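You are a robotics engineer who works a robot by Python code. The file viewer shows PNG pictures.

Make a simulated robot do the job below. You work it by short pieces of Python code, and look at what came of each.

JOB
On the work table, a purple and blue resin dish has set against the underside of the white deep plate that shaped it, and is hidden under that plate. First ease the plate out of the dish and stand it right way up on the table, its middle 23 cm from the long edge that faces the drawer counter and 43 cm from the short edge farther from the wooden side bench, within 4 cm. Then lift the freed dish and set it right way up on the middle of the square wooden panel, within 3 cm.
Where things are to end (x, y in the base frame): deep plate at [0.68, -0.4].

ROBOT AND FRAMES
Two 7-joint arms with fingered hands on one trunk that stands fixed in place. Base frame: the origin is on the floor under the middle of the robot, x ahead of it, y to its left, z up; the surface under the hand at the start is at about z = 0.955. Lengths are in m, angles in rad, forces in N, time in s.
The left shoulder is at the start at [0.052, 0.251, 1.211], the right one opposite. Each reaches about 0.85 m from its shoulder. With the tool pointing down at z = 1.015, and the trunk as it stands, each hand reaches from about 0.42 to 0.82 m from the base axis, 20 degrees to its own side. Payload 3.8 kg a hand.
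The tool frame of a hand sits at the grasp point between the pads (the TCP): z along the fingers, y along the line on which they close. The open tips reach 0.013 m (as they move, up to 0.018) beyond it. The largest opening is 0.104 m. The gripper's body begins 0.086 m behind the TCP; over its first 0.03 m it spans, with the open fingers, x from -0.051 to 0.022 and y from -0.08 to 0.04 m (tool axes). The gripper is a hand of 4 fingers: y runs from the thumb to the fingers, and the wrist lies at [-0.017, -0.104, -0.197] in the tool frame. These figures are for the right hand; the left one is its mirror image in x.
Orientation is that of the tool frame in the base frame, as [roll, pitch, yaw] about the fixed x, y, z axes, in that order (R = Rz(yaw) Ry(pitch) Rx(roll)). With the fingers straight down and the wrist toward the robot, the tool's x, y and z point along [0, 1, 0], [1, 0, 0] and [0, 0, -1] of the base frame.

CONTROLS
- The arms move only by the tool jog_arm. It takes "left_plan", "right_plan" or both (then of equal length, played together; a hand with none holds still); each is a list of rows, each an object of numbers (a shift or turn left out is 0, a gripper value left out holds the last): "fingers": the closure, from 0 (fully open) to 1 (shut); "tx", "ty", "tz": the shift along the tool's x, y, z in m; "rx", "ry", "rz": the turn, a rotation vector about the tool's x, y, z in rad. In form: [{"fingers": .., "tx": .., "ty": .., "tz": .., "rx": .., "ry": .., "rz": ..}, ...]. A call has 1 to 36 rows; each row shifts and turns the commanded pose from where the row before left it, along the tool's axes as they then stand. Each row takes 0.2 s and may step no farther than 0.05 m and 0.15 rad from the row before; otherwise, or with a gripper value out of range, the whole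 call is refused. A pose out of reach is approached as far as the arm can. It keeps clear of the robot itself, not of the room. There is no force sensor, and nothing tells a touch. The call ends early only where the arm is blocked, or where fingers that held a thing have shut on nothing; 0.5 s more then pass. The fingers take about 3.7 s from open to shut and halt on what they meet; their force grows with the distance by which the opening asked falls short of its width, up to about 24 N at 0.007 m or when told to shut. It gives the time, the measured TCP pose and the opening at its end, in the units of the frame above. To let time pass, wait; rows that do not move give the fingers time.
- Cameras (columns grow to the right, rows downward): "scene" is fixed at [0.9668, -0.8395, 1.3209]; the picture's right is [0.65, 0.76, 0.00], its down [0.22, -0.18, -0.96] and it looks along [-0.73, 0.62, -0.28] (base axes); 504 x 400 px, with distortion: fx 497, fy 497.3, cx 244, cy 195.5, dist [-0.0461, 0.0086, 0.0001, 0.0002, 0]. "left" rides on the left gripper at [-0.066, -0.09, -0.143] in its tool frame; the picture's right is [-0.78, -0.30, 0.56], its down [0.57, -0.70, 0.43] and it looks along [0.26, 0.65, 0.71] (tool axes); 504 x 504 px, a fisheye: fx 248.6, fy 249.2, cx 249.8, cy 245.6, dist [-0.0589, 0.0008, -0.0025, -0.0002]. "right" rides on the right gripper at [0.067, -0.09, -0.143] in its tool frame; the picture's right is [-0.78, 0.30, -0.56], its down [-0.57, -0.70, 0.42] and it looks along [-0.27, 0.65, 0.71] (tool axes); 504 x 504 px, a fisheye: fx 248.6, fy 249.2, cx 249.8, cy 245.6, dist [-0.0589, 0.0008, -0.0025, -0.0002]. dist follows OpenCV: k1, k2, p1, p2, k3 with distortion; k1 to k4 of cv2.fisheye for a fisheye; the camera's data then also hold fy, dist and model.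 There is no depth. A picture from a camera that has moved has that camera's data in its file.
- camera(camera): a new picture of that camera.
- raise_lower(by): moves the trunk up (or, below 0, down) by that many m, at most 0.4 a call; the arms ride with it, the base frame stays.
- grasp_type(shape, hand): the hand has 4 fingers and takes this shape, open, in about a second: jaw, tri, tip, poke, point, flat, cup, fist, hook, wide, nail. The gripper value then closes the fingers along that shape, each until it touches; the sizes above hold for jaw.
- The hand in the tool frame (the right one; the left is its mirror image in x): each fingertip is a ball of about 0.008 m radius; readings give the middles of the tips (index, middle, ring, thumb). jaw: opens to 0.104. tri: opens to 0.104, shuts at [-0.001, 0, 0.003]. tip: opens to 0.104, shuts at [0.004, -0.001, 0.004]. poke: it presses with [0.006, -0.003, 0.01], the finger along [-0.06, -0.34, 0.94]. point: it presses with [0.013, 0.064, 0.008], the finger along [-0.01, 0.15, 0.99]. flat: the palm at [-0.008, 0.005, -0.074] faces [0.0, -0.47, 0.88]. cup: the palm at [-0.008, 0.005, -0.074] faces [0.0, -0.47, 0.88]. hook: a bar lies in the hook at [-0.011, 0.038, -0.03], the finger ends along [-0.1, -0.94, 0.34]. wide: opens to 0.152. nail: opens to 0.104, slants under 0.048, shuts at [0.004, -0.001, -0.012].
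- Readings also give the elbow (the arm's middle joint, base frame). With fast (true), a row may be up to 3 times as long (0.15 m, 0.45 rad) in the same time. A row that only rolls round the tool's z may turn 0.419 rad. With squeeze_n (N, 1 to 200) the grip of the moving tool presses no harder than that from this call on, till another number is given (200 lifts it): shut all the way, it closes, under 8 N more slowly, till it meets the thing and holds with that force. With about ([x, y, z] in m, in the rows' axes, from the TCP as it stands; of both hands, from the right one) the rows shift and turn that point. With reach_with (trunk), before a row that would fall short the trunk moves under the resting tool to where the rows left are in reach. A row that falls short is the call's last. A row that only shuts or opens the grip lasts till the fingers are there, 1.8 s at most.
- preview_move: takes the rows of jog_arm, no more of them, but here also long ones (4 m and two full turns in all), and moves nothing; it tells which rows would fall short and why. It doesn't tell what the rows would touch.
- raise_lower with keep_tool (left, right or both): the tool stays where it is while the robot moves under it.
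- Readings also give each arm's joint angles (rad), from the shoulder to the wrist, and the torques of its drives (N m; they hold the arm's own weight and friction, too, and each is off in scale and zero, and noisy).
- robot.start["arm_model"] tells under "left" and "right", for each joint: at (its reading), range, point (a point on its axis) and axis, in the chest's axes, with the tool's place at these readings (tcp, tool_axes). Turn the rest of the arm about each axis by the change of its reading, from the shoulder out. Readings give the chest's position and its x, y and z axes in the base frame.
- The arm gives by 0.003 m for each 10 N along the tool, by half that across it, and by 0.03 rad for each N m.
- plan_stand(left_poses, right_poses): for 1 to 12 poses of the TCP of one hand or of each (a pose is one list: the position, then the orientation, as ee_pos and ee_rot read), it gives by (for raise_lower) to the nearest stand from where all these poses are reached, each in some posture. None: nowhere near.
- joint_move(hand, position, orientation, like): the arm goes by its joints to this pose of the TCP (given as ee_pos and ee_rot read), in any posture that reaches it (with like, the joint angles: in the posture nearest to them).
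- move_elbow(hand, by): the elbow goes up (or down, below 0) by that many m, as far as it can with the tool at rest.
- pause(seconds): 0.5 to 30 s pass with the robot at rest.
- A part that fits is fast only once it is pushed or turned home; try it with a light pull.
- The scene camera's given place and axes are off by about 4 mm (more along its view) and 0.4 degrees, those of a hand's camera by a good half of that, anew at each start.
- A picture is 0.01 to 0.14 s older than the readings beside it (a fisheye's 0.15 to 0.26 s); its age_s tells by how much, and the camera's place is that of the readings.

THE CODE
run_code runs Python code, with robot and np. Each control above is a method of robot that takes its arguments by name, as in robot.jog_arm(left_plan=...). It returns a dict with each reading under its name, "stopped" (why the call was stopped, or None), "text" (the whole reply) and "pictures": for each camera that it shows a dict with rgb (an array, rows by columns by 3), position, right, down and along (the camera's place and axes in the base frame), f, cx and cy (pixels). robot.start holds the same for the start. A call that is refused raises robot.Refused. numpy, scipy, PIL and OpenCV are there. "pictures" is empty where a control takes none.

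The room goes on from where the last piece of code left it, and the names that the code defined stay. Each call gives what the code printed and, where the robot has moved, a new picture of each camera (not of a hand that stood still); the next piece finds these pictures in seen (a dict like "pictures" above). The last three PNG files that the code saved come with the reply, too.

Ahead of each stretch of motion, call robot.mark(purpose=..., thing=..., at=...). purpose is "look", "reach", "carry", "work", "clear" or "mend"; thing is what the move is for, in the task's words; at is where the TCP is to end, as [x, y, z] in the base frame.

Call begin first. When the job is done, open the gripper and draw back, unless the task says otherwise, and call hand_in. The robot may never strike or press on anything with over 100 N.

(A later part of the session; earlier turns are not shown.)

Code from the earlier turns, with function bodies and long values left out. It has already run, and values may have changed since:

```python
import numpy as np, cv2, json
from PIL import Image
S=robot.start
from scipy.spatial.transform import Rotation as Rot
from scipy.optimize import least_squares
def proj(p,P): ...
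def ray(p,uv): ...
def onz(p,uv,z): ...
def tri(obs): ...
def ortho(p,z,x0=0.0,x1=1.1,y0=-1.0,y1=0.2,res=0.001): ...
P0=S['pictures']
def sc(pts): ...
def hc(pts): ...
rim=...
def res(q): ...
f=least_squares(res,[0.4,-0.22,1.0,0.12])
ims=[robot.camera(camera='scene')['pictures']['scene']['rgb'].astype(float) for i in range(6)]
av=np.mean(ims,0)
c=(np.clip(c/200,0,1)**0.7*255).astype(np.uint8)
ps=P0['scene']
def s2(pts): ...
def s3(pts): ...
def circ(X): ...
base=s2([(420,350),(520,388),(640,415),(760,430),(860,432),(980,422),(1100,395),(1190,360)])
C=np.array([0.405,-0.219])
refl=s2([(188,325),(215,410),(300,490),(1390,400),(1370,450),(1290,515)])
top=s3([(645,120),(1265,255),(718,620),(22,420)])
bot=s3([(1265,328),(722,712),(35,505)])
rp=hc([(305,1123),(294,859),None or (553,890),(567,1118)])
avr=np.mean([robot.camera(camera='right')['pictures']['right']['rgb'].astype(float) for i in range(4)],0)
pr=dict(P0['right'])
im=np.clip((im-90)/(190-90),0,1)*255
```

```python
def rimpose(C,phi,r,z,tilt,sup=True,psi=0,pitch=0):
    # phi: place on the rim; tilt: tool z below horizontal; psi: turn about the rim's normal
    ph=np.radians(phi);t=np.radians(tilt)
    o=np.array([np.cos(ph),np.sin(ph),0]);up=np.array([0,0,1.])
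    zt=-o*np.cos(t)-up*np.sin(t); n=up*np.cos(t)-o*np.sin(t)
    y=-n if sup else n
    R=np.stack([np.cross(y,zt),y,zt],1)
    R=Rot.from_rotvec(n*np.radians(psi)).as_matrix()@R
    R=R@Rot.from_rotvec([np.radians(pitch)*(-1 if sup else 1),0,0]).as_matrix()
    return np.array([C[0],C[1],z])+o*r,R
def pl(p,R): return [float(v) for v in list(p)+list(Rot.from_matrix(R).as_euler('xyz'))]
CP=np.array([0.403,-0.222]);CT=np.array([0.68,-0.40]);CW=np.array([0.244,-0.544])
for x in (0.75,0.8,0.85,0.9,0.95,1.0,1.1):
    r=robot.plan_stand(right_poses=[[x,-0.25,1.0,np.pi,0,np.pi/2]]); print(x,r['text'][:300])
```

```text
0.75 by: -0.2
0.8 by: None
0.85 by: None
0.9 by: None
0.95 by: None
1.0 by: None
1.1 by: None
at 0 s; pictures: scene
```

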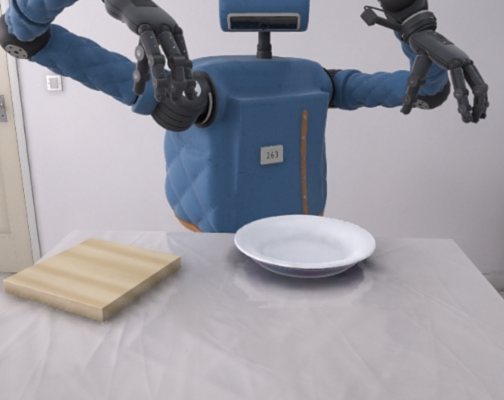

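```python
AM=S['arm_model']
chest=(np.array(S['chest position']),np.array(S['chest axes']).T)
def rodr(a,t):
    K=np.array([[0,-a[2],a[1]],[a[2],0,-a[0]],[-a[1],a[0],0]]);return np.eye(3)+np.sin(t)*K+(1-np.cos(t))*K@K
AMn={h:{k:np.array(v,float) for k,v in AM[h].items()} for h in AM}
def fk(h,q,ch=None,full=False):
    ch=ch or chest;m=AMn[h];R=ch[1].copy();t=ch[0].copy();pts=[];ax=[]
    for i in range(7):
        a=m['axis'][i];p=m['point'][i];pts.append(R@p+t);ax.append(R@a)
        Ri=rodr(a/np.linalg.norm(a),q[i]-m['at'][i]);t=t+R@(p-Ri@p);R=R@Ri
    P=R@m['tcp']+t;RT=R@m['tool_axes'].T
    return (P,RT,np.array(pts),np.array(ax)) if full else (P,RT)
def ik(h,p,R,q0,ch=None,it=60,mar=0.03):
    q=np.array(q0,float);lo=AMn[h]['range'][:,0]+mar;hi=AMn[h]['range'][:,1]-mar
    for _ in range(it):
        P,RT,pts,ax=fk(h,q,ch,True)
        e=np.r_[p-P,0.25*cv2.Rodrigues(R@RT.T)[0].ravel()]
        if np.linalg.norm(e)<2e-4:break
        J=np.vstack([np.cross(ax,P-pts).T,0.25*ax.T])
        dq=J.T@np.linalg.solve(J@J.T+4e-4*np.eye(6),e)
        blk=((q<=lo)&(dq<0))|((q>=hi)&(dq>0))
        if blk.any():
            J[:,blk]=0;dq=J.T@np.linalg.solve(J@J.T+4e-4*np.eye(6),e)
        dq*=min(1,0.4/np.abs(dq).max());q=np.clip(q+dq,lo,hi)
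    return q,np.linalg.norm(e)
rng=np.random.default_rng(0)
def ikany(h,p,R,n=6,ch=None):
    best=(None,9)
    for i in range(n):
        q0=AMn[h]['at'] if i==0 else rng.uniform(AMn[h]['range'][:,0],AMn[h]['range'][:,1])
        q,e=ik(h,p,R,q0,ch)
        if e<best[1]:best=(q,e)
        if e<1e-3:break
    return best
for h in AM: 
    P,R,pts,ax=fk(h,S[h+'_joint angles'],full=True);print(P.round(4),S[h+'_ee_pos']);print(pts.round(3)); print((R.T@(pts[5]-P)).round(3),(R.T@(pts[6]-P)).round(3),(R.T@ax[6]).round(3))
for nm,C,z in (('start',CP,.99),('target',CT,.985),('panel',CW,1.0)):
  for h in ('left','right'):
    for sup,tilt in ((True,25),(False,40)):
        print(nm,h,'sup' if sup else 'pro',[phi for phi in range(30,360,15) if ikany(h,*rimpose(C,phi,.115,z,tilt,sup),n=5)[1]<1e-3])
```

```text
[ 0.5325 -0.0414  1.2169] [0.5362, -0.0455, 1.2153]
[[ 0.051  0.183  1.211]
 [ 0.051  0.252  1.21 ]
 [ 0.147  0.246  1.212]
 [ 0.371  0.208  1.234]
 [ 0.409  0.135  1.29 ]
 [ 0.428 -0.025  1.413]
 [ 0.461 -0.025  1.369]]
[ 0.017 -0.104 -0.197] [ 0.017 -0.071 -0.153] [ 0.    -0.602 -0.799]
[ 0.3444 -0.4681  1.2642] [0.3482, -0.4715, 1.262]
[[ 0.051 -0.18   1.211]
 [ 0.051 -0.249  1.211]
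 [ 0.018 -0.332  1.248]
 [-0.035 -0.528  1.35 ]
 [ 0.053 -0.531  1.397]
 [ 0.24  -0.485  1.461]
 [ 0.273 -0.485  1.417]]
[-0.017 -0.104 -0.197] [-0.017 -0.071 -0.153] [-0.     0.602  0.799]
code6:25: RuntimeWarning: divide by zero encountered in scalar divide
  dq*=min(1,0.4/np.abs(dq).max());q=np.clip(q+dq,lo,hi)
start left sup [45, 60, 75, 90, 105, 120, 135, 150]
start left pro [60, 75, 90, 105, 120, 135, 150, 165]
start right sup [90, 105, 240, 255, 270, 285, 300, 315, 330, 345]
start right pro [120, 135, 225, 240, 255, 270, 285]
target left sup []
target left pro []
target right sup [105, 120, 135, 150, 165, 180, 195, 210, 225, 240]
target right pro [105, 120, 135, 150, 165, 180, 195, 210, 225]
panel left sup []
panel left pro []
panel right sup [30, 45, 60, 75, 180, 195, 210, 225, 240, 255, 270, 285, 300, 315, 330, 345]
panel right pro [30, 45, 60, 165, 180, 195, 210, 225]
at 0 s; pictures: none, as the robot has not moved
```

```python
for h in AM:
    m=AMn[h];m['axis']/=np.linalg.norm(m['axis'],axis=1,keepdims=True); m['tool_axes']=Rot.from_matrix(m['tool_axes'].T).as_matrix().T
chest=(chest[0],Rot.from_matrix(chest[1]).as_matrix())
def ik(h,p,R,q0,ch=None,it=100,mar=0.02):
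    q=np.array(q0,float);lo=AMn[h]['range'][:,0]+mar;hi=AMn[h]['range'][:,1]-mar
    for _ in range(it):
        P,RT,pts,ax=fk(h,q,ch,True)
        e=np.r_[p-P,0.25*cv2.Rodrigues(R@RT.T)[0].ravel()];n=np.linalg.norm(e)
        if n<2e-4:break
        J=np.vstack([np.cross(ax,P-pts).T,0.25*ax.T]);lam=1e-5+0.02*n
        dq=J.T@np.linalg.solve(J@J.T+lam*np.eye(6),e)
        blk=((q<=lo)&(dq<0))|((q>=hi)&(dq>0))
        if blk.any():
            J[:,blk]=0;dq=J.T@np.linalg.solve(J@J.T+lam*np.eye(6),e)
        dq*=min(1,0.4/(1e-9+np.abs(dq).max()));q=np.clip(q+dq,lo,hi)
    return q,n
for sup,t in ((True,15),(True,25),(False,40)):
    p,R=rimpose(CT,135,.115,.985,t,sup)
    w=p+R@[0.017,-0.104,-0.197];print(w,np.linalg.norm(w-[.051,.252,1.21]),ikany('left',p,R,15))
    print(robot.plan_stand(left_poses=[pl(p,R)])['text'])
for phi in (60,75,90,105,120):
  for sup,t in ((True,25),(True,45),(False,45)):
    p,R=rimpose(CW,phi,.10,1.0,t,sup)
    w=p+R@[0.017,-0.104,-0.197];print(phi,sup,t,w.round(3),np.linalg.norm(w-[.051,.252,1.21]).round(3),ikany('left',p,R,8)[1].round(4),robot.plan_stand(left_poses=[pl(p,R)])['text'])
```

```text
[ 0.47114172 -0.21518335  1.13644364] 0.6326056376167402 (array([ 1.45558208, -0.38143   , -1.57063958,  0.85565471, -2.10490816,
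        0.84066077,  0.57057856]), np.float64(0.04270438543983656))
by: None
[ 0.49149217 -0.2355338   1.16251181] 0.6587698235038684 (array([ 1.50838886, -0.38143   , -1.57059148,  0.83846156, -1.93900321,
        0.94982972,  0.48263961]), np.float64(0.062021385759855704))
by: None
[ 0.45672349 -0.15268186  1.03196054] 0.6000641717775933 (array([ 1.23911599, -0.38143   , -1.5704071 ,  0.74594704, -0.67135793,
       -0.39068113,  1.9051768 ]), np.float64(0.0016954302757702336))
by: -0.3
60 True 25 [ 0.347 -0.332  1.178] 0.656 0.1327 by: None
60 True 45 [ 0.312 -0.392  1.213] 0.695 0.1737 by: None
60 False 45 [ 0.415 -0.282  1.066] 0.662 0.0864 by: None
75 True 25 [ 0.288 -0.313  1.178] 0.614 0.1222 by: None
75 True 45 [ 0.27  -0.379  1.213] 0.669 0.1656 by: None
75 False 45 [ 0.341 -0.246  1.066] 0.594 0.0501 by: None
90 True 25 [ 0.227 -0.309  1.178] 0.589 0.1238 by: None
90 True 45 [ 0.227 -0.378  1.213] 0.654 0.1701 by: None
90 False 45 [ 0.261 -0.231  1.066] 0.546 0.037 by: None
105 True 25 [ 0.167 -0.322  1.178] 0.586 0.1463 by: None
105 True 45 [ 0.185 -0.388  1.213] 0.654 0.1792 by: None
105 False 45 [ 0.179 -0.237  1.066] 0.526 0.0507 by: None
120 True 25 [ 0.112 -0.349  1.178] 0.605 0.1717 by: None
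120 True 45 [ 0.146 -0.409  1.213] 0.668 0.2029 by: None
120 False 45 [ 0.102 -0.265  1.066] 0.539 0.0887 by: None
at 0 s; pictures: scene
```

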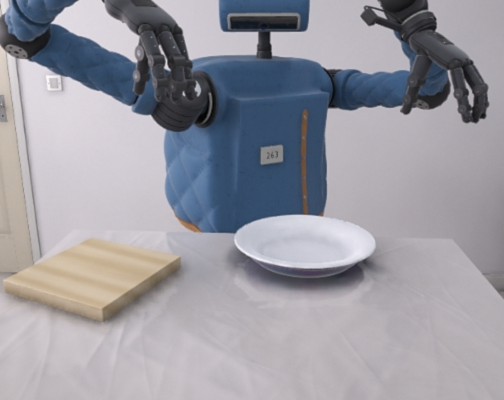

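```python
np.set_printoptions(precision=4,suppress=True,linewidth=160)
def sols(h,p,R,n=25,ch=None):
    out=[]
    for i in range(n):
        q0=AMn[h]['at'] if i==0 else rng.uniform(AMn[h]['range'][:,0],AMn[h]['range'][:,1])
        q,e=ik(h,p,R,q0,ch)
        if e<1e-3: out.append(q)
    return out
for C,phi,psi in ((CP,260,-15),(CT,245,-15)):
    p,R=rimpose(C,phi,.115,.988,20,True,psi);print('right',p,R[:,2])
    for q in sorted(sols('right',p,R,20),key=lambda q:q[6]): print(q.round(2),fk('right',q,full=True)[2][3].round(3))
for C,phi,psi in ((CP,125,10),(CT+[-.005,.005],112,10)):
    p,R=rimpose(C,phi,.112,.988,40,False,psi);print('left',p,R[:,2])
    for q in sorted(sols('left',p,R,20),key=lambda q:q[6]): print(q.round(2),fk('left',q,full=True)[2][3].round(3))
st=S
def cur(h,s=None):
    s=s or st
    return np.array(s[h+'_ee_pos']),Rot.from_euler('xyz',s[h+'_ee_rot']).as_matrix()
def rows(start,poses,fing=None):
    p,R=start;out=[]
    for i,(p2,R2) in enumerate(poses):
        t=R.T@(p2-p);r=Rot.from_matrix(R.T@R2).as_rotvec()
        d=dict(zip(('tx','ty','tz','rx','ry','rz'),map(float,list(t)+list(r))))
        if fing is not None and fing[i] is not None:d['fingers']=float(fing[i])
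        out.append(d);p,R=p2,R2
    return out
r=robot.preview_move(left_plan=rows(cur('left'),[rimpose(CP,125,.112,.99,40,False,10),rimpose(CT,112,.112,1.02,40,False,10),rimpose(CT,112,.112,.985,40,False,10)]));print(r['text'],r.keys())
```

```text
right [ 0.383  -0.3353  0.988 ] [ 0.4125  0.8489 -0.3304]
[-0.38  2.55 -0.54  2.23  0.91  0.49 -2.79] [ 0.19  -0.443  1.43 ]
[-0.15  2.24 -0.49  2.23 -0.07  0.32 -1.9 ] [ 0.121 -0.511  1.389]
[-1.11  1.36  1.03  2.23 -1.39  0.99 -0.82] [ 0.016 -0.57   1.18 ]
[ 2.62  1.95 -2.54  2.23 -1.51  1.24 -0.79] [ 0.012 -0.554  1.11 ]
[ 1.72 -0.3   1.84  2.23 -1.35 -1.92  0.04] [ 0.367 -0.18   1.222]
[ 2.62  0.41  2.54  2.23 -1.96 -0.69  0.14] [ 0.235 -0.393  1.435]
[ 0.1   2.01 -0.56  2.23  2.31 -0.46  1.93] [ 0.074 -0.548  1.333]
[ 0.19  1.95 -0.6   2.23  2.2  -0.51  2.02] [ 0.064 -0.554  1.318]
[ 0.3   1.9  -0.66  2.23  2.11 -0.56  2.09] [ 0.055 -0.56   1.302]
[ 0.6   1.82 -0.88  2.23  1.97 -0.68  2.19] [ 0.04  -0.568  1.269]
[ 1.1   1.76 -1.3   2.23  1.87 -0.8   2.26] [ 0.028 -0.571  1.234]
[ 0.06  0.59  0.54  2.23  1.32 -1.97  2.29] [ 0.071 -0.44   0.95 ]
[ 1.56  1.75 -1.71  2.23  1.81 -0.89  2.29] [ 0.022 -0.572  1.209]
[-0.71  1.27  0.72  2.23  1.69 -1.13  2.34] [ 0.012 -0.563  1.141]
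right [ 0.6314 -0.5042  0.988 ] [ 0.6182  0.7132 -0.3304]
[ 1.96  0.42  2.48  0.91  1.23  1.21 -2.1 ] [ 0.332 -0.397  1.273]
[-1.13  2.22  0.49  0.91 -0.2   0.93 -1.56] [ 0.253 -0.498  1.257]
[ 1.82  1.04 -2.15  0.91 -0.65  1.   -1.37] [ 0.236 -0.515  1.224]
[ 1.33  1.07 -1.2   0.91 -1.24  1.21 -1.2 ] [ 0.225 -0.518  1.164]
[ 1.63  0.22  1.77  0.91 -1.11 -1.6   1.06] [ 0.359 -0.349  1.196]
[-1.06  2.42 -0.02  0.91 -2.73 -0.95  1.3 ] [ 0.284 -0.462  1.284]
[ 1.93  0.99 -2.4   0.91  2.7  -0.96  1.69] [ 0.243 -0.508  1.241]
[ 1.83  1.04 -2.17  0.91  2.51 -1.    1.77] [ 0.236 -0.515  1.226]
[ 0.97  0.68  0.11  0.91  0.9  -1.69  1.86] [ 0.263 -0.454  1.076]
[ 1.07  0.95 -0.59  0.91  1.51 -1.4   1.97] [ 0.231 -0.503  1.12 ]
[ 1.08  0.96 -0.62  0.91  1.54 -1.39  1.97] [ 0.23  -0.504  1.123]
left [ 0.3388 -0.1303  0.988 ] [ 0.575  -0.5184 -0.633 ]
[ 0.53  0.29 -1.36  2.28  2.59  0.9  -2.32] [0.192 0.317 0.926]
[-0.06  0.01 -0.9   2.28 -0.12 -0.65 -0.12] [0.023 0.231 0.889]
[ 0.79  0.32 -1.58  2.28 -0.6  -1.05  1.1 ] [0.256 0.325 0.971]
[ 0.94  0.31 -1.7   2.28 -0.61 -1.14  1.24] [0.287 0.322 1.   ]
[ 1.    0.3  -1.75  2.28 -0.61 -1.18  1.29] [0.299 0.319 1.014]
[-0.43 -0.37 -0.67  2.28 -2.78  0.73  2.13] [-0.074  0.119  0.943]
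left [ 0.633  -0.2912  0.988 ] [ 0.4436 -0.6344 -0.633 ]
left hand would fall short: row 1, 2, 3 (row 1: the arm would meet the robot's body; short by 0.083 m and 0.332 rad; the last pose is in reach with the trunk moved by -0.15 m; with reach_with the robot looks for a place from which the rows are in reach)
left fingertips at the last pose, as now bent (base frame): [[0.642, -0.338, 1.029], [0.663, -0.328, 1.031], [0.682, -0.313, 1.037], [0.623, -0.26, 0.94]] dict_keys(['stopped', 'text', 'left hand would fall short', 'left fingertips at the last pose, as now bent (base frame)', 'pictures'])
at 0 s; pictures: scene
```

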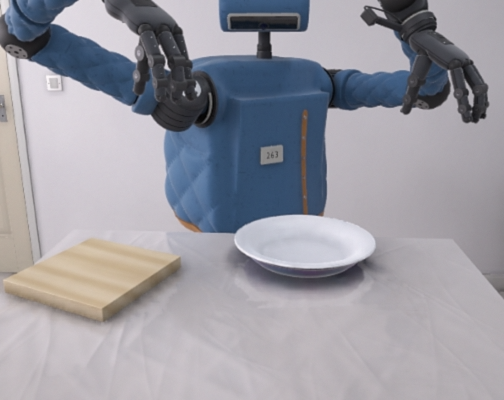

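```python
def pv(h,poses):
    r=robot.preview_move(**{h+'_plan':rows(cur(h),poses)});return r['text'].split('\n')[0]
for phi,psi in ((110,0),(100,10),(100,0),(90,10),(90,0)):
    print(phi,psi,pv('left',[rimpose(CP,phi,.15,1.02,40,False,psi),rimpose(CP,phi,.112,.99,40,False,psi),rimpose(CP,phi,.112,1.04,40,False,psi)]))
for phi,psi in ((120,0),(110,0),(110,10),(100,10),(100,20)):
  for d in (0,0.02,0.04):
    C=CT+d*np.array([-.6,.8])
    print(phi,psi,d,pv('left',[rimpose(CP,90,.112,1.04,40,False,psi),rimpose(C,phi,.112,1.02,40,False,psi),rimpose(C,phi,.112,.985,40,False,psi)]))
```

```text
110 0 every row is in reach
100 10 every row is in reach
100 0 every row is in reach
90 10 every row is in reach
90 0 every row is in reach
120 0 0 every row is in reach
120 0 0.02 every row is in reach
120 0 0.04 every row is in reach
110 0 0 left hand would fall short: row 2, 3 (row 2: joint 2 at its end (1 is at the shoulder); short by 0.024 m and 0.035 rad; the last pose is in reach with the trunk moved by -0.2 m; with reach_with the robot looks for a place from which the rows are in reach)
110 0 0.02 left hand would fall short: row 2, 3 (row 2: joint 2 at its end (1 is at the shoulder); short by 0.004 m and 0.0 rad; the last pose is in reach with the trunk moved by -0.15 m; with reach_with the robot looks for a place from which the rows are in reach)
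110 0 0.04 every row is in reach
110 10 0 left hand would fall short: row 3 (row 3: joint 2 at its end (1 is at the shoulder); short by 0.035 m and 0.0 rad; the last pose is in reach with the trunk moved by -0.15 m; with reach_with the robot looks for a place from which the rows are in reach)
110 10 0.02 every row is in reach
110 10 0.04 every row is in reach
100 10 0 left hand would fall short: row 2, 3 (row 2: joint 2 at its end (1 is at the shoulder); short by 0.038 m and 0.017 rad; the last pose is in reach with the trunk moved by -0.1 m; with reach_with the robot looks for a place from which the rows are in reach)
100 10 0.02 left hand would fall short: row 2, 3 (row 2: joint 2 at its end (1 is at the shoulder); short by 0.02 m and 0.017 rad; the last pose is in reach with the trunk moved by -0.2 m; with reach_with the robot looks for a place from which the rows are in reach)
100 10 0.04 left hand would fall short: row 3 (row 3: joint 2 at its end (1 is at the shoulder); short by 0.024 m and 0.0 rad; the last pose is in reach with the trunk moved by -0.15 m; with reach_with the robot looks for a place from which the rows are in reach)
100 20 0 left hand would fall short: row 2, 3 (row 2: joint 2 at its end (1 is at the shoulder); short by 0.017 m and 0.0 rad; the last pose is in reach with the trunk moved by -0.2 m; with reach_with the robot looks for a place from which the rows are in reach)
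100 20 0.02 left hand would fall short: row 3 (row 3: joint 2 at its end (1 is at the shoulder); short by 0.024 m and 0.0 rad; the last pose is in reach with the trunk moved by -0.15 m; with reach_with the robot looks for a place from which the rows are in reach)
100 20 0.04 every row is in reach
at 0 s; pictures: scene
```

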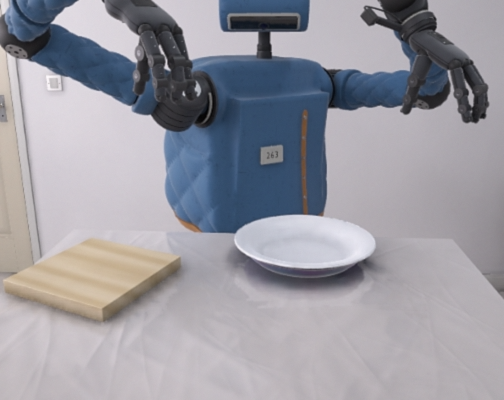

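```python
def margin(h,phi,psi,sup,tilt,dz,q0):
    ch=(chest[0]+[0.004,-0.004,dz],chest[1]);q=q0;best=None
    for d in np.arange(-0.06,0.061,0.005):
        C=CT+d*np.array([.84,-.54])
        q,e=ik(h,*rimpose(C,phi,.113,.985,tilt,sup,psi),q,ch,mar=0.04)
        if e>1e-3 or q[3]<0.3:break
        best=d
    return None if best is None else int(round(best*1000))
for dz in (0,-0.05,-0.1,-0.15):
    print('dz',dz)
    for psi in (0,10,20): print(' L',psi,{phi:margin('left',phi,psi,False,40,dz,[1.24,-.3,-1.57,.9,-.67,-.39,1.9]) for phi in (100,105,110,115,120,130)})
    for psi in (0,-10,-20): print(' R',psi,{phi:margin('right',phi,psi,True,20,dz,[1.33,1.07,-1.2,1.1,1.9,-1.2,1.95]) for phi in (235,240,245,250,255)})
for x in (0.14,0.17,0.2):
    d=ray(ps,[(239,101),(328,92),(325,212),(240,225)]);t=(x-ps['position'][0])/d[:,0];print((ps['position']+d*t[:,None]).round(3).tolist())
```

```text
dz 0
 L 0 {100: None, 105: -50, 110: -30, 115: -15, 120: -5, 130: 0}
 L 10 {100: -45, 105: -25, 110: -15, 115: -5, 120: 0, 130: -5}
 L 20 {100: -25, 105: -15, 110: -5, 115: 0, 120: 0, 130: -25}
 R 0 {235: 35, 240: 15, 245: -10, 250: -30, 255: -55}
 R -10 {235: 60, 240: 50, 245: 25, 250: 5, 255: -20}
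 R -20 {235: 60, 240: 60, 245: 60, 250: 35, 255: 15}
dz -0.05
 L 0 {100: -60, 105: -35, 110: -20, 115: -5, 120: 5, 130: 10}
 L 10 {100: -35, 105: -15, 110: 0, 115: 10, 120: 15, 130: 5}
 L 20 {100: -15, 105: 0, 110: 5, 115: 10, 120: 10, 130: -15}
 R 0 {235: 40, 240: 15, 245: -5, 250: -30, 255: -50}
 R -10 {235: 60, 240: 50, 245: 30, 250: 5, 255: -15}
 R -20 {235: 60, 240: 60, 245: 60, 250: 40, 255: 15}
dz -0.1
 L 0 {100: -50, 105: -30, 110: -10, 115: 5, 120: 15, 130: 20}
 L 10 {100: -25, 105: -5, 110: 5, 115: 15, 120: 20, 130: 10}
 L 20 {100: -5, 105: 5, 110: 15, 115: 20, 120: 15, 130: -10}
 R 0 {235: 40, 240: 15, 245: -5, 250: -30, 255: -50}
 R -10 {235: 60, 240: 50, 245: 25, 250: 5, 255: -20}
 R -20 {235: 60, 240: 60, 245: 60, 250: 40, 255: 15}
dz -0.15
 L 0 {100: -45, 105: -25, 110: -5, 115: 10, 120: 20, 130: 25}
 L 10 {100: -20, 105: -5, 110: 10, 115: 20, 120: 25, 130: 15}
 L 20 {100: 0, 105: 10, 110: 20, 115: 20, 120: 20, 130: -5}
 R 0 {235: 35, 240: 10, 245: -10, 250: -35, 255: -55}
 R -10 {235: 60, 240: 45, 245: 20, 250: 0, 255: -25}
 R -20 {235: 60, 240: 60, 245: 55, 250: 35, 255: 10}
[[0.14, -0.147, 1.212], [0.14, 0.145, 1.215], [0.14, 0.155, 0.896], [0.14, -0.145, 0.929]]
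[[0.17, -0.172, 1.216], [0.17, 0.109, 1.219], [0.17, 0.119, 0.911], [0.17, -0.17, 0.943]]
[[0.2, -0.197, 1.22], [0.2, 0.074, 1.223], [0.2, 0.083, 0.926], [0.2, -0.195, 0.958]]
at 0 s; pictures: none, as the robot has not moved
```

```python
def margin2(h,f,dz,q0):
    ch=(chest[0]+[0.004,-0.004,dz],chest[1]);q=q0;best=None
    for d in np.arange(-0.06,0.061,0.005):
        q,e=ik(h,*f(CT+d*np.array([.84,-.54])),q,ch,mar=0.04)
        if e>1e-3 or q[3]<0.3:break
        best=d
    return None if best is None else int(round(best*1000))
camL=np.array([-0.066,-0.09,-0.143]);wrL=np.array([0.017,-0.104,-0.197])
for pitch in (25,30):
 for psi in (10,15,20,25,30):
  p,R=rimpose(CT,102,.112,.985,18,False,psi,pitch);c=p+R@camL;w=p+R@wrL
  print(pitch,psi,{phi:margin2('left',lambda C:rimpose(C,phi,.112,.985,18,False,psi,pitch),-0.1,[1.24,-.3,-1.57,.9,-.67,-.39,1.9]) for phi in (95,100,105,110)},c.round(3),np.hypot(*(c[:2]-CP)).round(3),w.round(3))
for phi in (95,100,105):
    print(pv('left',[rimpose(CP,phi,.15,1.02,18,False,20,28),rimpose(CP,phi,.112,.99,18,False,20,28),rimpose(CP,phi,.112,1.04,18,False,20,28)]))
```

```text
25 10 {95: -45, 100: -25, 105: -5, 110: 5} [ 0.533 -0.161  1.012] 0.144 [ 0.591 -0.085  1.043]
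25 15 {95: -30, 100: -15, 105: 0, 110: 10} [ 0.522 -0.172  1.01 ] 0.129 [ 0.572 -0.092  1.042]
25 20 {95: -20, 100: -5, 105: 5, 110: 15} [ 0.512 -0.183  1.007] 0.116 [ 0.555 -0.1    1.041]
25 25 {95: -10, 100: 0, 105: 10, 110: 15} [ 0.503 -0.196  1.003] 0.103 [ 0.538 -0.109  1.039]
25 30 {95: -5, 100: 5, 105: 10, 110: 10} [ 0.495 -0.209  1.   ] 0.093 [ 0.522 -0.12   1.037]
30 10 {95: -45, 100: -25, 105: -10, 110: 0} [ 0.533 -0.164  1.027] 0.143 [ 0.592 -0.091  1.062]
30 15 {95: -30, 100: -15, 105: 0, 110: 5} [ 0.522 -0.175  1.024] 0.128 [ 0.574 -0.097  1.061]
30 20 {95: -20, 100: -5, 105: 5, 110: 10} [ 0.512 -0.187  1.021] 0.115 [ 0.556 -0.105  1.059]
30 25 {95: -15, 100: 0, 105: 5, 110: 10} [ 0.503 -0.199  1.018] 0.103 [ 0.539 -0.115  1.058]
30 30 {95: -5, 100: 0, 105: 5, 110: 5} [ 0.495 -0.213  1.014] 0.093 [ 0.523 -0.126  1.055]
every row is in reach
every row is in reach
left hand would fall short: row 1, 2, 3 (row 1: the arm would meet the robot's body; short by 0.029 m and 0.14 rad; the last pose is in reach with the trunk moved by 0.05 m; with reach_with the robot looks for a place from which the rows are in reach)
at 0 s; pictures: scene
```

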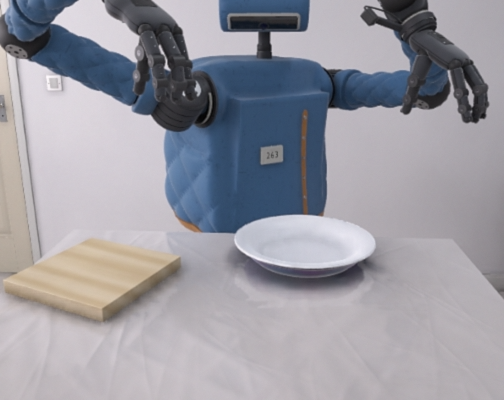

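```python
pL,RL=cur('left')
def s4(pts): return (np.array(pts,float)+0.5)/4-0.5+[90,0]
def on_toolx(p,uv,pose,x):
    d=ray(p,uv)@pose[1];o=(p['position']-pose[0])@pose[1];t=(x-o[0])/d[:,0];return o+d*t[:,None]
print('index',on_toolx(ps,s4([(1462,258),(1472,375),(1487,438),(1503,470)]),(pL,RL),-0.018))
print('thumb',on_toolx(ps,s4([(1335,235),(1290,327),(1268,400),(1262,440)]),(pL,RL),-0.008))
def handpts(h,tips):
    s=1 if h=='right' else -1;tips=np.array(tips);out=[]
    for i,x in enumerate((0.012,-0.011,-0.036)):
        m=np.array([s*x,0.03,-0.078]);t=tips[i]
        out+=[(m,.012),(m*.45+t*.55+[0,.004,0],.010),(m*.2+t*.8+[0,.002,0],.009),(t,.008)]
    b=np.array([0,-.035,-.09]);t=tips[3]
    out+=[(b,.016),(b*.5+t*.5+[0,-.008,0],.014),(b*.2+t*.8+[0,-.004,0],.011),(t,.008)]
    out+=[(np.array([-.013*s,-.01,-.105]),.03),(np.array([-.017*s,-.05,-.125]),.03),(np.array([-.017*s,-.071,-.153]),.035),(np.array([-.017*s,-.104,-.197]),.05),(np.array([.069*s,-.095,-.15]),.022)]
    return np.array([o[0] for o in out]),np.array([o[1] for o in out])
def overlay(p,s,crop,z,hands=('left','right'),only=None):
    x0,y0,x1,y1=crop;im=np.array(Image.fromarray(p['rgb'][y0:y1,x0:x1]).resize(((x1-x0)*z,(y1-y0)*z),Image.BICUBIC))
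    for h in hands:
        P,R=cur(h,s);c,r=handpts(h,s[h+'_fingertips']);W=P+c@R.T
        for i,(w,rr) in enumerate(zip(W,r)):
            if only and i not in only: continue
            uv=(proj(p,w)-[x0,y0]+.5)*z-.5;cv2.circle(im,tuple(int(round(v)) for v in uv),int(rr/np.linalg.norm(w-p['position'])*p['f']*z),(0,255,0),1)
    return im
Image.fromarray(overlay(ps,S,(90,0,504,140),4)).save('a.png')
```

```text
index [[-0.018   0.0362 -0.0834]
 [-0.018   0.0457 -0.0385]
 [-0.018   0.0549 -0.0144]
 [-0.018   0.063  -0.0026]]
thumb [[-0.008  -0.0258 -0.0907]
 [-0.008  -0.0432 -0.0519]
 [-0.008  -0.0508 -0.0201]
 [-0.008  -0.052  -0.0026]]
at 0 s; pictures: a.png
```

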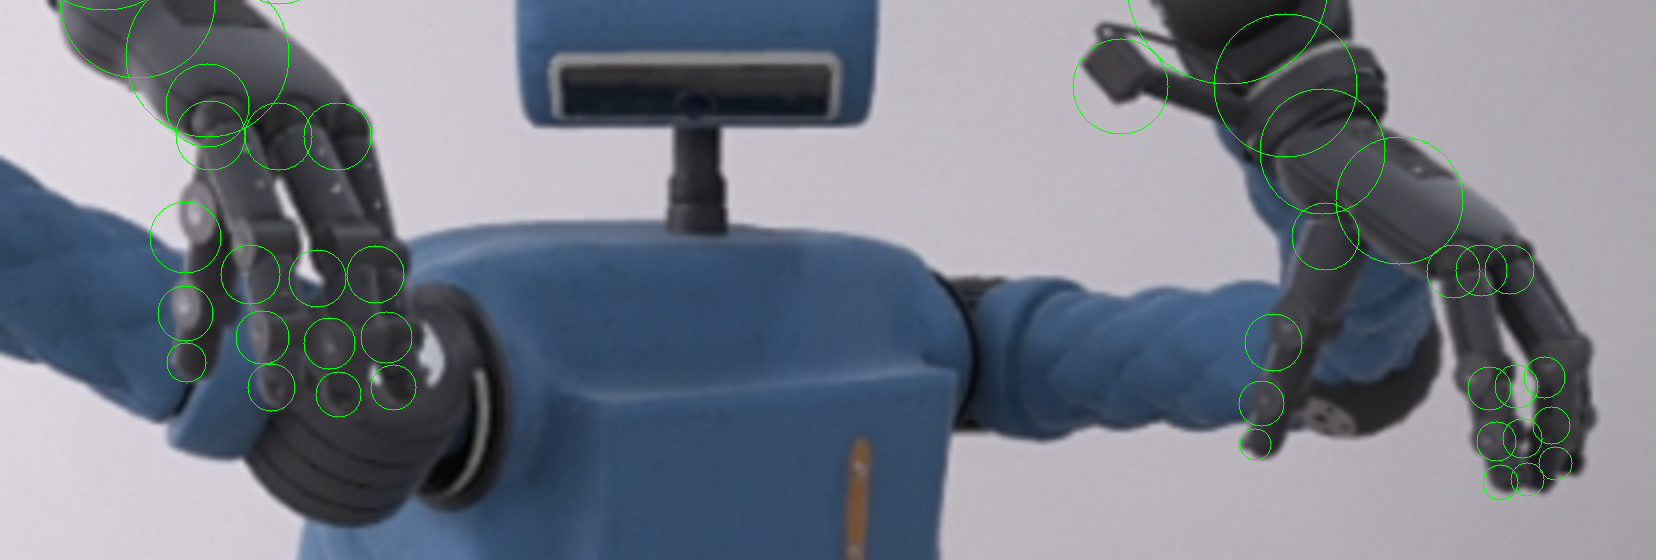

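```python
from scipy.spatial.transform import Slerp
def ease(n):
    s=np.arange(1,n+1)/n
    a=0.25;v=1/(1-a)
    return np.where(s<a,v*s*s/(2*a),np.where(s>1-a,1-v*(1-s)**2/(2*a),v*(s-a/2)))
def interp(A,B,ss):
    rv=Rot.from_matrix(A[1].T@B[1]).as_rotvec()
    return [(A[0]+(B[0]-A[0])*s,A[1]@Rot.from_rotvec(rv*s).as_matrix()) for s in ss]
def sh(P,d): return (P[0]+np.array(d,float),P[1])
def chof(s): return (np.array(s['chest position']),Rot.from_matrix(np.array(s['chest axes']).T).as_matrix())
def track(h,poses,s=None,ch=None,every=3):
    s=s or st;q=s[h+'_joint angles'];ch=ch or chof(s)
    for i,P in enumerate(poses):
        q,e=ik(h,*P,q,ch);pts=fk(h,q,ch,True)[2]
        if i%every==0 or i==len(poses)-1:print(i,q.round(2),round(e,4),'elb',pts[3].round(2),'wr',pts[5].round(2),'tcp',P[0].round(3))
preR=rimpose(CP,248,.165,1.02,20,True,-15)
preL=rimpose(CP,96,.165,1.0,18,False,17,28)
up=[0,0,0.08]
print(Rot.from_matrix(cur('right')[1].T@preR[1]).as_rotvec())
pathR=interp(cur('right'),sh(preR,up),ease(28))
track('right',pathR)
print(pv('right',pathR+[sh(rimpose(CP,248,.118,.988,20,True,-15),up),sh(rimpose(CP,248,.118,1.04,20,True,-15),up),sh(rimpose(CT,254,.118,1.04,20,True,-15),up),sh(rimpose(CT,254,.118,.983,20,True,-15),up)]))
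pathL=interp(cur('left'),sh(preL,up),ease(28))
track('left',pathL)
for d in (0,0.01):
  for phi in (102,106,110):
    C=CT+d*np.array([-.7,.7])
    print(d,phi,pv('left',pathL+[sh(rimpose(c,ph,.112,z,18,False,17,28),up) for c,ph,z in ((CP,98,.988),(CP,98,1.04),(C,phi,1.04),(C,phi,.983))]))
```

```text
[0.5783 1.35   1.8165]
0 [ 0.8   2.11 -0.23  1.96  2.04 -1.26  0.24] 0.0001 elb [-0.03 -0.53  1.35] wr [ 0.24 -0.49  1.46] tcp [ 0.348 -0.471  1.261]
3 [ 0.78  2.13 -0.25  1.97  2.05 -1.25  0.35] 0.0001 elb [-0.03 -0.53  1.35] wr [ 0.25 -0.49  1.45] tcp [ 0.348 -0.466  1.253]
6 [ 0.75  2.16 -0.3   2.    2.09 -1.22  0.58] 0.0 elb [-0.03 -0.52  1.36] wr [ 0.25 -0.49  1.44] tcp [ 0.347 -0.455  1.235]
9 [ 0.72  2.2  -0.37  2.03  2.15 -1.17  0.86] 0.0 elb [-0.03 -0.52  1.37] wr [ 0.26 -0.49  1.41] tcp [ 0.346 -0.442  1.212]
12 [ 0.71  2.24 -0.46  2.08  2.23 -1.1   1.12] 0.0 elb [-0.04 -0.51  1.38] wr [ 0.26 -0.49  1.39] tcp [ 0.345 -0.428  1.189]
15 [ 0.69  2.27 -0.56  2.14  2.3  -1.02  1.36] 0.0 elb [-0.04 -0.51  1.38] wr [ 0.26 -0.49  1.36] tcp [ 0.344 -0.414  1.166]
18 [ 0.68  2.3  -0.65  2.2   2.39 -0.91  1.59] 0.0 elb [-0.04 -0.5   1.39] wr [ 0.25 -0.49  1.32] tcp [ 0.343 -0.4    1.142]
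21 [ 0.66  2.32 -0.75  2.28  2.47 -0.78  1.79] 0.0 elb [-0.04 -0.5   1.39] wr [ 0.24 -0.49  1.29] tcp [ 0.342 -0.387  1.12 ]
24 [ 0.64  2.33 -0.81  2.34  2.53 -0.68  1.91] 0.0002 elb [-0.04 -0.5   1.4 ] wr [ 0.23 -0.48  1.27] tcp [ 0.341 -0.378  1.105]
27 [ 0.63  2.33 -0.83  2.35  2.55 -0.65  1.95] 0.0 elb [-0.04 -0.5   1.4 ] wr [ 0.23 -0.48  1.26] tcp [ 0.341 -0.375  1.1  ]
every row is in reach
0 [ 1.69 -0.06 -0.94  1.4   0.77 -1.99  1.07] 0.0002 elb [0.37 0.21 1.24] wr [ 0.43 -0.03  1.41] tcp [ 0.536 -0.046  1.215]
3 [ 1.65 -0.03 -0.94  1.5   0.77 -1.96  1.07] 0.0002 elb [0.37 0.22 1.23] wr [ 0.42 -0.02  1.4 ] tcp [ 0.528 -0.046  1.208]
6 [ 1.56  0.05 -0.94  1.71  0.75 -1.89  1.06] 0.0 elb [0.37 0.24 1.2 ] wr [0.39 0.   1.37] tcp [ 0.511 -0.048  1.193]
9 [ 1.46  0.14 -0.95  1.93  0.71 -1.77  1.02] 0.0 elb [0.37 0.27 1.16] wr [0.36 0.03 1.34] tcp [ 0.49  -0.049  1.173]
12 [ 1.35  0.24 -0.96  2.11  0.66 -1.61  0.96] 0.0 elb [0.36 0.31 1.13] wr [0.34 0.06 1.3 ] tcp [ 0.468 -0.051  1.154]
15 [ 1.23  0.34 -0.98  2.24  0.61 -1.41  0.87] 0.0 elb [0.34 0.34 1.1 ] wr [0.32 0.09 1.26] tcp [ 0.447 -0.053  1.135]
18 [ 1.11  0.44 -1.    2.33  0.57 -1.16  0.75] 0.0 elb [0.32 0.37 1.07] wr [0.32 0.11 1.22] tcp [ 0.425 -0.055  1.115]
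21 [ 1.01  0.55 -1.04  2.36  0.55 -0.89  0.61] 0.0 elb [0.29 0.4  1.05] wr [0.31 0.13 1.18] tcp [ 0.404 -0.056  1.097]
24 [ 0.97  0.61 -1.08  2.36  0.57 -0.7   0.51] 0.0 elb [0.28 0.42 1.05] wr [0.31 0.14 1.16] tcp [ 0.39  -0.058  1.084]
27 [ 0.97  0.63 -1.1   2.36  0.58 -0.63  0.47] 0.0 elb [0.27 0.42 1.05] wr [0.32 0.14 1.15] tcp [ 0.386 -0.058  1.08 ]
0 102 left hand would fall short: row 32 (row 32: joint 2 at its end (1 is at the shoulder); short by 0.02 m and 0.0 rad; the last pose is in reach with the trunk moved by -0.05 m; with reach_with the robot looks for a place from which the rows are in reach)
0 106 every row is in reach
0 110 every row is in reach
0.01 102 every row is in reach
0.01 106 every row is in reach
0.01 110 every row is in reach
at 0 s; pictures: scene
```

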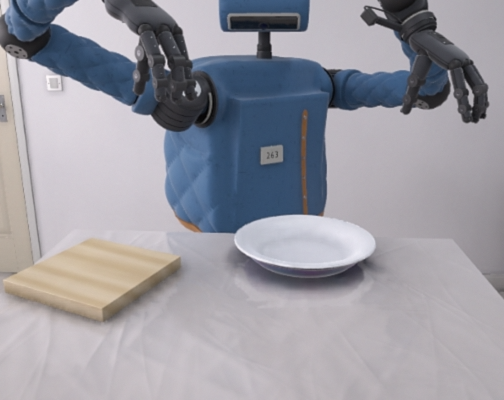

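```python
robot.mark(purpose='reach',thing='white deep plate',at=[float(v) for v in preR[0]])
st=robot.raise_lower(by=-0.08);print(st['text'])
```

```text
clock: 1.5
left_ee_pos: [0.535, -0.0429, 1.1369]
left_ee_rot: [-3.141, -0.002, 1.57]
left_gripper_width: 0.104
left_shape: jaw
left_fingertips: [[-0.0116, 0.0594, 0.0033], [0.0112, 0.0596, 0.004], [0.0347, 0.0599, -0.0005], [0.0003, -0.0604, 0.0007]]
left_joint angles: [1.785, -0.019, -0.983, 1.504, 0.876, -2.021, 1.178]
left_joint torques: [16.19, 0.31, 7.27, -0.89, -0.78, 0.51, -0.03]
left_elbow: [0.3949, 0.2202, 1.1691]
right_ee_pos: [0.3476, -0.4709, 1.1828]
right_ee_rot: [3.141, -0.002, 1.572]
right_gripper_width: 0.1037
right_shape: jaw
right_fingertips: [[0.0119, 0.0588, 0.0027], [-0.011, 0.0601, 0.0036], [-0.0344, 0.0597, -0.0002], [0.0001, -0.0607, 0.0012]]
right_joint angles: [1.103, 1.957, -0.257, 2.011, 1.936, -1.482, 0.314]
right_joint torques: [2.58, 5.7, 5.77, -1.38, -0.12, 0.8, -0.02]
right_elbow: [-0.0038, -0.5529, 1.2199]
trunk travel left (down, up): [-0.282, 0.474]
chest position: [0.0572, -0.0016, 1.1312]
chest axes: [[0.9892, 0.0003, -0.1463], [0.0, 1.0, 0.0017], [0.1463, -0.0016, 0.9892]]
at 2 s; pictures: scene, right, left
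```

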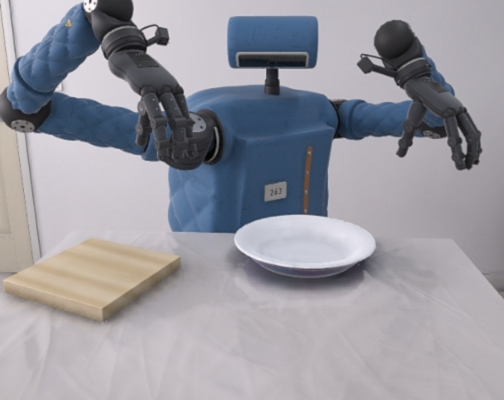

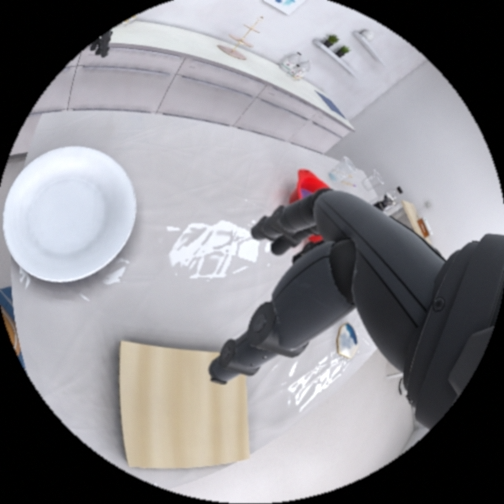

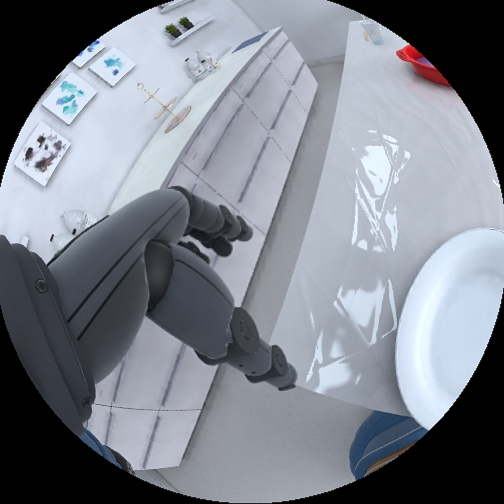

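```python
P1=dict(seen)
def Rp(C,phi,r,z,tilt=20,psi=-15): return rimpose(C,phi,r,z,tilt,True,psi)
def Lp(C,phi,r,z,psi=17,pitch=28): return rimpose(C,phi,r,z,18,False,psi,pitch)
for phi in (245,250,255):
    pathR=interp(cur('right'),Rp(CP,phi,.165,1.02),ease(24))
    print(phi,pv('right',pathR+[Rp(CP,phi,.118,.988),Rp(CP,phi,.118,1.04),Rp(CT,256,.118,1.04),Rp(CT,256,.118,.983)]))
    track('right',pathR+[Rp(CP,phi,.118,.988)],every=50)
for phi in (88,92,96,100):
    pathL=interp(cur('left'),Lp(CP,phi,.165,1.0),ease(24))
    print(phi,pv('left',pathL+[Lp(CP,phi,.112,.988),Lp(CP,phi,.112,1.04),Lp(CT,103,.112,1.04),Lp(CT,103,.112,.983)]))
    track('left',pathL+[Lp(CP,phi,.112,.988)],every=50)
def margin3(h,f,q0):
    c=chof(st);ch=(c[0]+[0.004,-0.004,0],c[1]);q=q0;best=None
    for d in np.arange(-0.06,0.061,0.005):
        q,e=ik(h,*f(CT+d*np.array([.84,-.54])),q,ch,mar=0.04)
        if e>1e-3 or q[3]<0.3:break
        best=d
    return None if best is None else int(round(best*1000))
for psi in (10,15,20):
    print(psi,{phi:margin3('left',lambda C:Lp(C,phi,.112,.985,psi),[1.24,-.3,-1.57,.9,-.67,-.39,1.9]) for phi in (95,100,105,110)},{phi:margin3('right',lambda C:Rp(C,phi,.118,1.0,20,-psi),[1.33,1.07,-1.2,1.1,1.9,-1.2,1.95]) for phi in (250,255,260)})
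```

```text
245 right hand would fall short: row 25, 26 (row 25: joint 4 at its end (1 is at the shoulder); short by 0.025 m and 0.0 rad; another posture of the arm reaches the last pose; with reach_with the robot looks for a place from which the rows are in reach)
0 [ 1.09  1.95 -0.26  2.01  1.93 -1.48  0.32] 0.0001 elb [-0.   -0.55  1.22] wr [ 0.24 -0.49  1.38] tcp [ 0.348 -0.47   1.182]
24 [ 0.84  2.17 -0.9   2.49  2.12 -0.62  2.43] 0.0119 elb [-0.02 -0.53  1.27] wr [ 0.24 -0.44  1.15] tcp [ 0.353 -0.329  0.988]
250 every row is in reach
0 [ 1.09  1.95 -0.26  2.01  1.93 -1.48  0.32] 0.0001 elb [-0.   -0.55  1.22] wr [ 0.24 -0.49  1.38] tcp [ 0.348 -0.47   1.182]
24 [ 0.79  2.15 -0.87  2.47  2.15 -0.62  2.33] 0.0 elb [-0.01 -0.53  1.27] wr [ 0.25 -0.44  1.15] tcp [ 0.363 -0.333  0.988]
255 every row is in reach
0 [ 1.09  1.95 -0.26  2.01  1.93 -1.48  0.32] 0.0001 elb [-0.   -0.55  1.22] wr [ 0.24 -0.49  1.38] tcp [ 0.348 -0.47   1.182]
24 [ 0.79  2.09 -0.84  2.39  2.2  -0.71  2.22] 0.0 elb [ 0.01 -0.54  1.25] wr [ 0.27 -0.45  1.15] tcp [ 0.372 -0.336  0.988]
88 every row is in reach
0 [ 1.8  -0.   -1.02  1.5   0.91 -1.99  1.19] 0.0 elb [0.39 0.23 1.17] wr [ 0.43 -0.03  1.33] tcp [ 0.534 -0.043  1.136]
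24 [ 1.11  0.5  -1.2   2.19  0.73 -0.52  0.32] 0.0 elb [0.32 0.38 0.97] wr [0.37 0.1  1.06] tcp [ 0.407 -0.11   0.988]
92 every row is in reach
0 [ 1.8  -0.   -1.02  1.5   0.91 -1.99  1.19] 0.0 elb [0.39 0.23 1.17] wr [ 0.43 -0.03  1.33] tcp [ 0.534 -0.043  1.136]
24 [ 1.09  0.49 -1.21  2.26  0.51 -0.6   0.51] 0.0 elb [0.32 0.38 0.96] wr [0.34 0.1  1.06] tcp [ 0.399 -0.11   0.988]
96 every row is in reach
0 [ 1.81 -0.   -1.02  1.5   0.91 -1.99  1.19] 0.0 elb [0.39 0.23 1.17] wr [ 0.43 -0.03  1.33] tcp [ 0.534 -0.043  1.136]
24 [ 1.09  0.48 -1.25  2.31  0.33 -0.7   0.67] 0.0001 elb [0.32 0.37 0.96] wr [0.32 0.09 1.06] tcp [ 0.391 -0.111  0.988]
100 every row is in reach
0 [ 1.81 -0.   -1.02  1.5   0.91 -1.99  1.19] 0.0 elb [0.39 0.23 1.17] wr [ 0.43 -0.03  1.33] tcp [ 0.534 -0.043  1.136]
24 [ 1.    0.42 -1.21  2.36  0.23 -0.84  0.68] 0.0001 elb [0.31 0.36 0.94] wr [0.3  0.08 1.06] tcp [ 0.384 -0.112  0.988]
10 {95: -25, 100: -10, 105: 5, 110: 20} {250: 20, 255: 0, 260: -25}
15 {95: -15, 100: 0, 105: 15, 110: 25} {250: 40, 255: 15, 260: -5}
20 {95: -5, 100: 10, 105: 20, 110: 25} {250: 55, 255: 35, 260: 10}
at 2 s; pictures: scene
```

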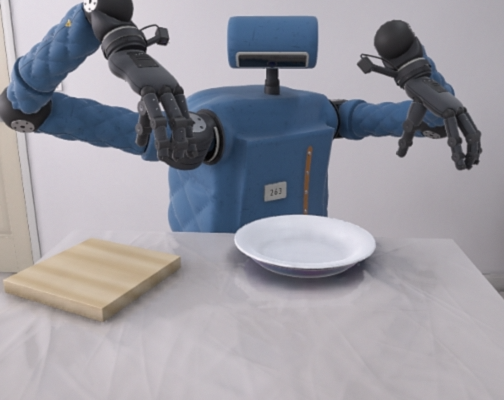

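```python
TO=np.array([[0.012,0.059,0.003],[-0.011,0.06,0.004],[-0.035,0.06,0],[0,-0.06,0.001]]);TS=np.array([[0.007,0.008,0.004],[-0.011,0.008,0.004],[-0.03,0.008,0],[0,-0.009,0.003]])
def tipsat(h,c):
    t=TO+(TS-TO)*c
    return t*[1 if h=='right' else -1,1,1]
def clear(h,poses,fs):
    m1=m2=9
    for P,f in zip(poses,fs):
        c,r=handpts(h,tipsat(h,f));W=P[0]+c@P[1].T
        m1=min(m1,(W[:,2]-r-0.955).min())
        dr=np.maximum(np.hypot(*(W[:,:2]-CP).T)-.126,0);dz=np.maximum(W[:,2]-0.999,0)
        m2=min(m2,(np.hypot(dr,dz)-r).min())
    return round(m1,4),round(m2,4)
n=24
pathR=interp(cur('right'),Rp(CP,253,.16,1.012),ease(n));pathL=interp(cur('left'),Lp(CP,98,.16,1.0),ease(n))
fs=np.minimum(0.75,np.arange(1,n+1)*0.045)
cr,cl=clear('right',pathR,fs),clear('left',pathL,fs);print(cr,cl)
assert min(cr+cl)>0.01
robot.mark(purpose='reach',thing='white deep plate',at=[float(v) for v in pathR[-1][0]])
st=robot.jog_arm(left_plan=rows(cur('left'),pathL,fs),right_plan=rows(cur('right'),pathR,fs));print(st['text'])
cmd={'left':pathL[-1],'right':pathR[-1]}
for h in cmd: print(h,cur(h)[0]-cmd[h][0],Rot.from_matrix(cur(h)[1]@cmd[h][1].T).as_rotvec())
```

```text
(np.float64(0.0265), np.float64(0.0272)) (np.float64(0.02), np.float64(0.0111))
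clock: 7.5
left_ee_pos: [0.3812, -0.0642, 1.0001]
left_ee_rot: [2.357, -0.089, 0.426]
left_gripper_width: 0.0263
left_shape: jaw
left_fingertips: [[-0.0087, 0.0213, 0.0041], [0.0109, 0.0213, 0.0042], [0.0302, 0.0206, 0.0001], [0.0, -0.0216, 0.0033]]
left_joint angles: [1.307, 0.675, -1.431, 2.464, 0.152, -0.677, 1.023]
left_joint torques: [12.59, 0.8, 8.25, 1.4, -0.63, 0.47, 0.08]
left_elbow: [0.3238, 0.4286, 1.0283]
right_ee_pos: [0.3557, -0.3757, 1.0127]
right_ee_rot: [-1.912, -0.088, -0.543]
right_gripper_width: 0.026
right_shape: jaw
right_fingertips: [[0.0086, 0.0209, 0.0037], [-0.0115, 0.021, 0.004], [-0.0309, 0.0209, 0.0009], [-0.0001, -0.0217, 0.0034]]
right_joint angles: [0.944, 2.197, -0.942, 2.34, 2.339, -0.827, 2.072]
right_joint torques: [2.25, 6.77, 6.16, -1.12, 0.28, 0.41, -0.08]
right_elbow: [-0.0331, -0.5253, 1.2616]
left joints allow a turn about the tool's z of: [4.363, -0.175]
right joints allow a turn about the tool's z of: [1.396, -0.524]
trunk travel left (down, up): [-0.282, 0.474]
chest position: [0.0567, -0.0011, 1.131]
chest axes: [[0.9892, 0.0001, -0.1463], [0.0, 1.0, 0.0009], [0.1463, -0.0009, 0.9892]]
left [ 0.0005 -0.0006  0.0001] [-0.004  -0.0002  0.0031]
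right [-0.0005 -0.0007  0.0007] [-0.0023  0.0022  0.0001]
at 7 s; pictures: scene, right, left
```

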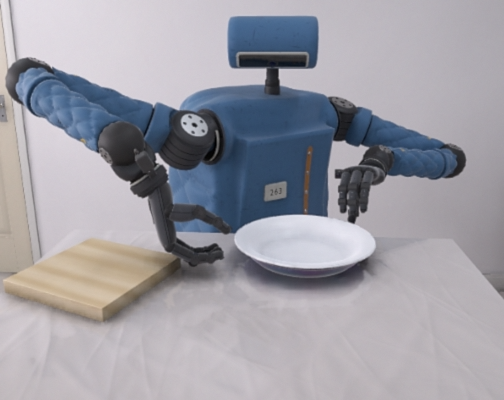

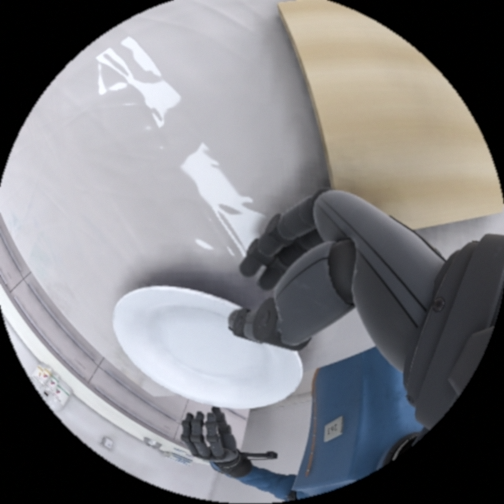

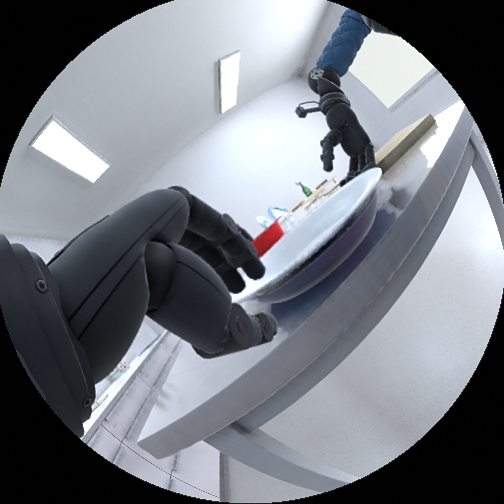

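```python
def avg(c,n=5):
    ps_=[robot.camera(camera=c)['pictures'][c] for i in range(n)];p=dict(ps_[0]);p['rgb']=np.mean([q['rgb'] for q in ps_],0).round().astype(np.uint8);return p
P2={c:avg(c) for c in ('scene','left','right')};st2=st
def virt(p,target,fov,W=1400,H=900,gamma=1.0):
    a=np.array(target,float)-p['position'];a/=np.linalg.norm(a);r=np.cross(a,[0,0,1]);r/=np.linalg.norm(r);d=np.cross(a,r)
    f=W/2/np.tan(np.radians(fov/2));u,v=np.meshgrid((np.arange(W)-W/2)/f,(np.arange(H)-H/2)/f)
    uv=proj(p,p['position']+a+u[...,None]*r+v[...,None]*d).astype(np.float32)
    im=cv2.remap(p['rgb'],uv[...,0],uv[...,1],cv2.INTER_CUBIC);im=((im/255.)**gamma*255).astype(np.uint8)
    return dict(rgb=im,position=p['position'],right=r,down=d,along=a,f=f,fy=f,cx=W/2,cy=H/2,dist=np.zeros(5),model='radial')
def save(v,n): Image.fromarray(v['rgb'] if isinstance(v,dict) else v).save(n+'.png')
vL=virt(P2['left'],[*CP,0.98],55,1500,800,0.7);vR=virt(P2['right'],[0.39,-0.27,0.99],65,1300,1000,0.8);vS=virt(P2['scene'],[0.38,-0.26,1.0],28,1500,800,0.8)
save(vL,'a');save(vR,'b');save(vS,'c');print(P2['left']['position'],P2['right']['position'])
```

```text
[0.2493 0.0572 1.0296] [ 0.3476 -0.4929  1.1514]
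at 7 s; pictures: a.png, b.png, c.png
```

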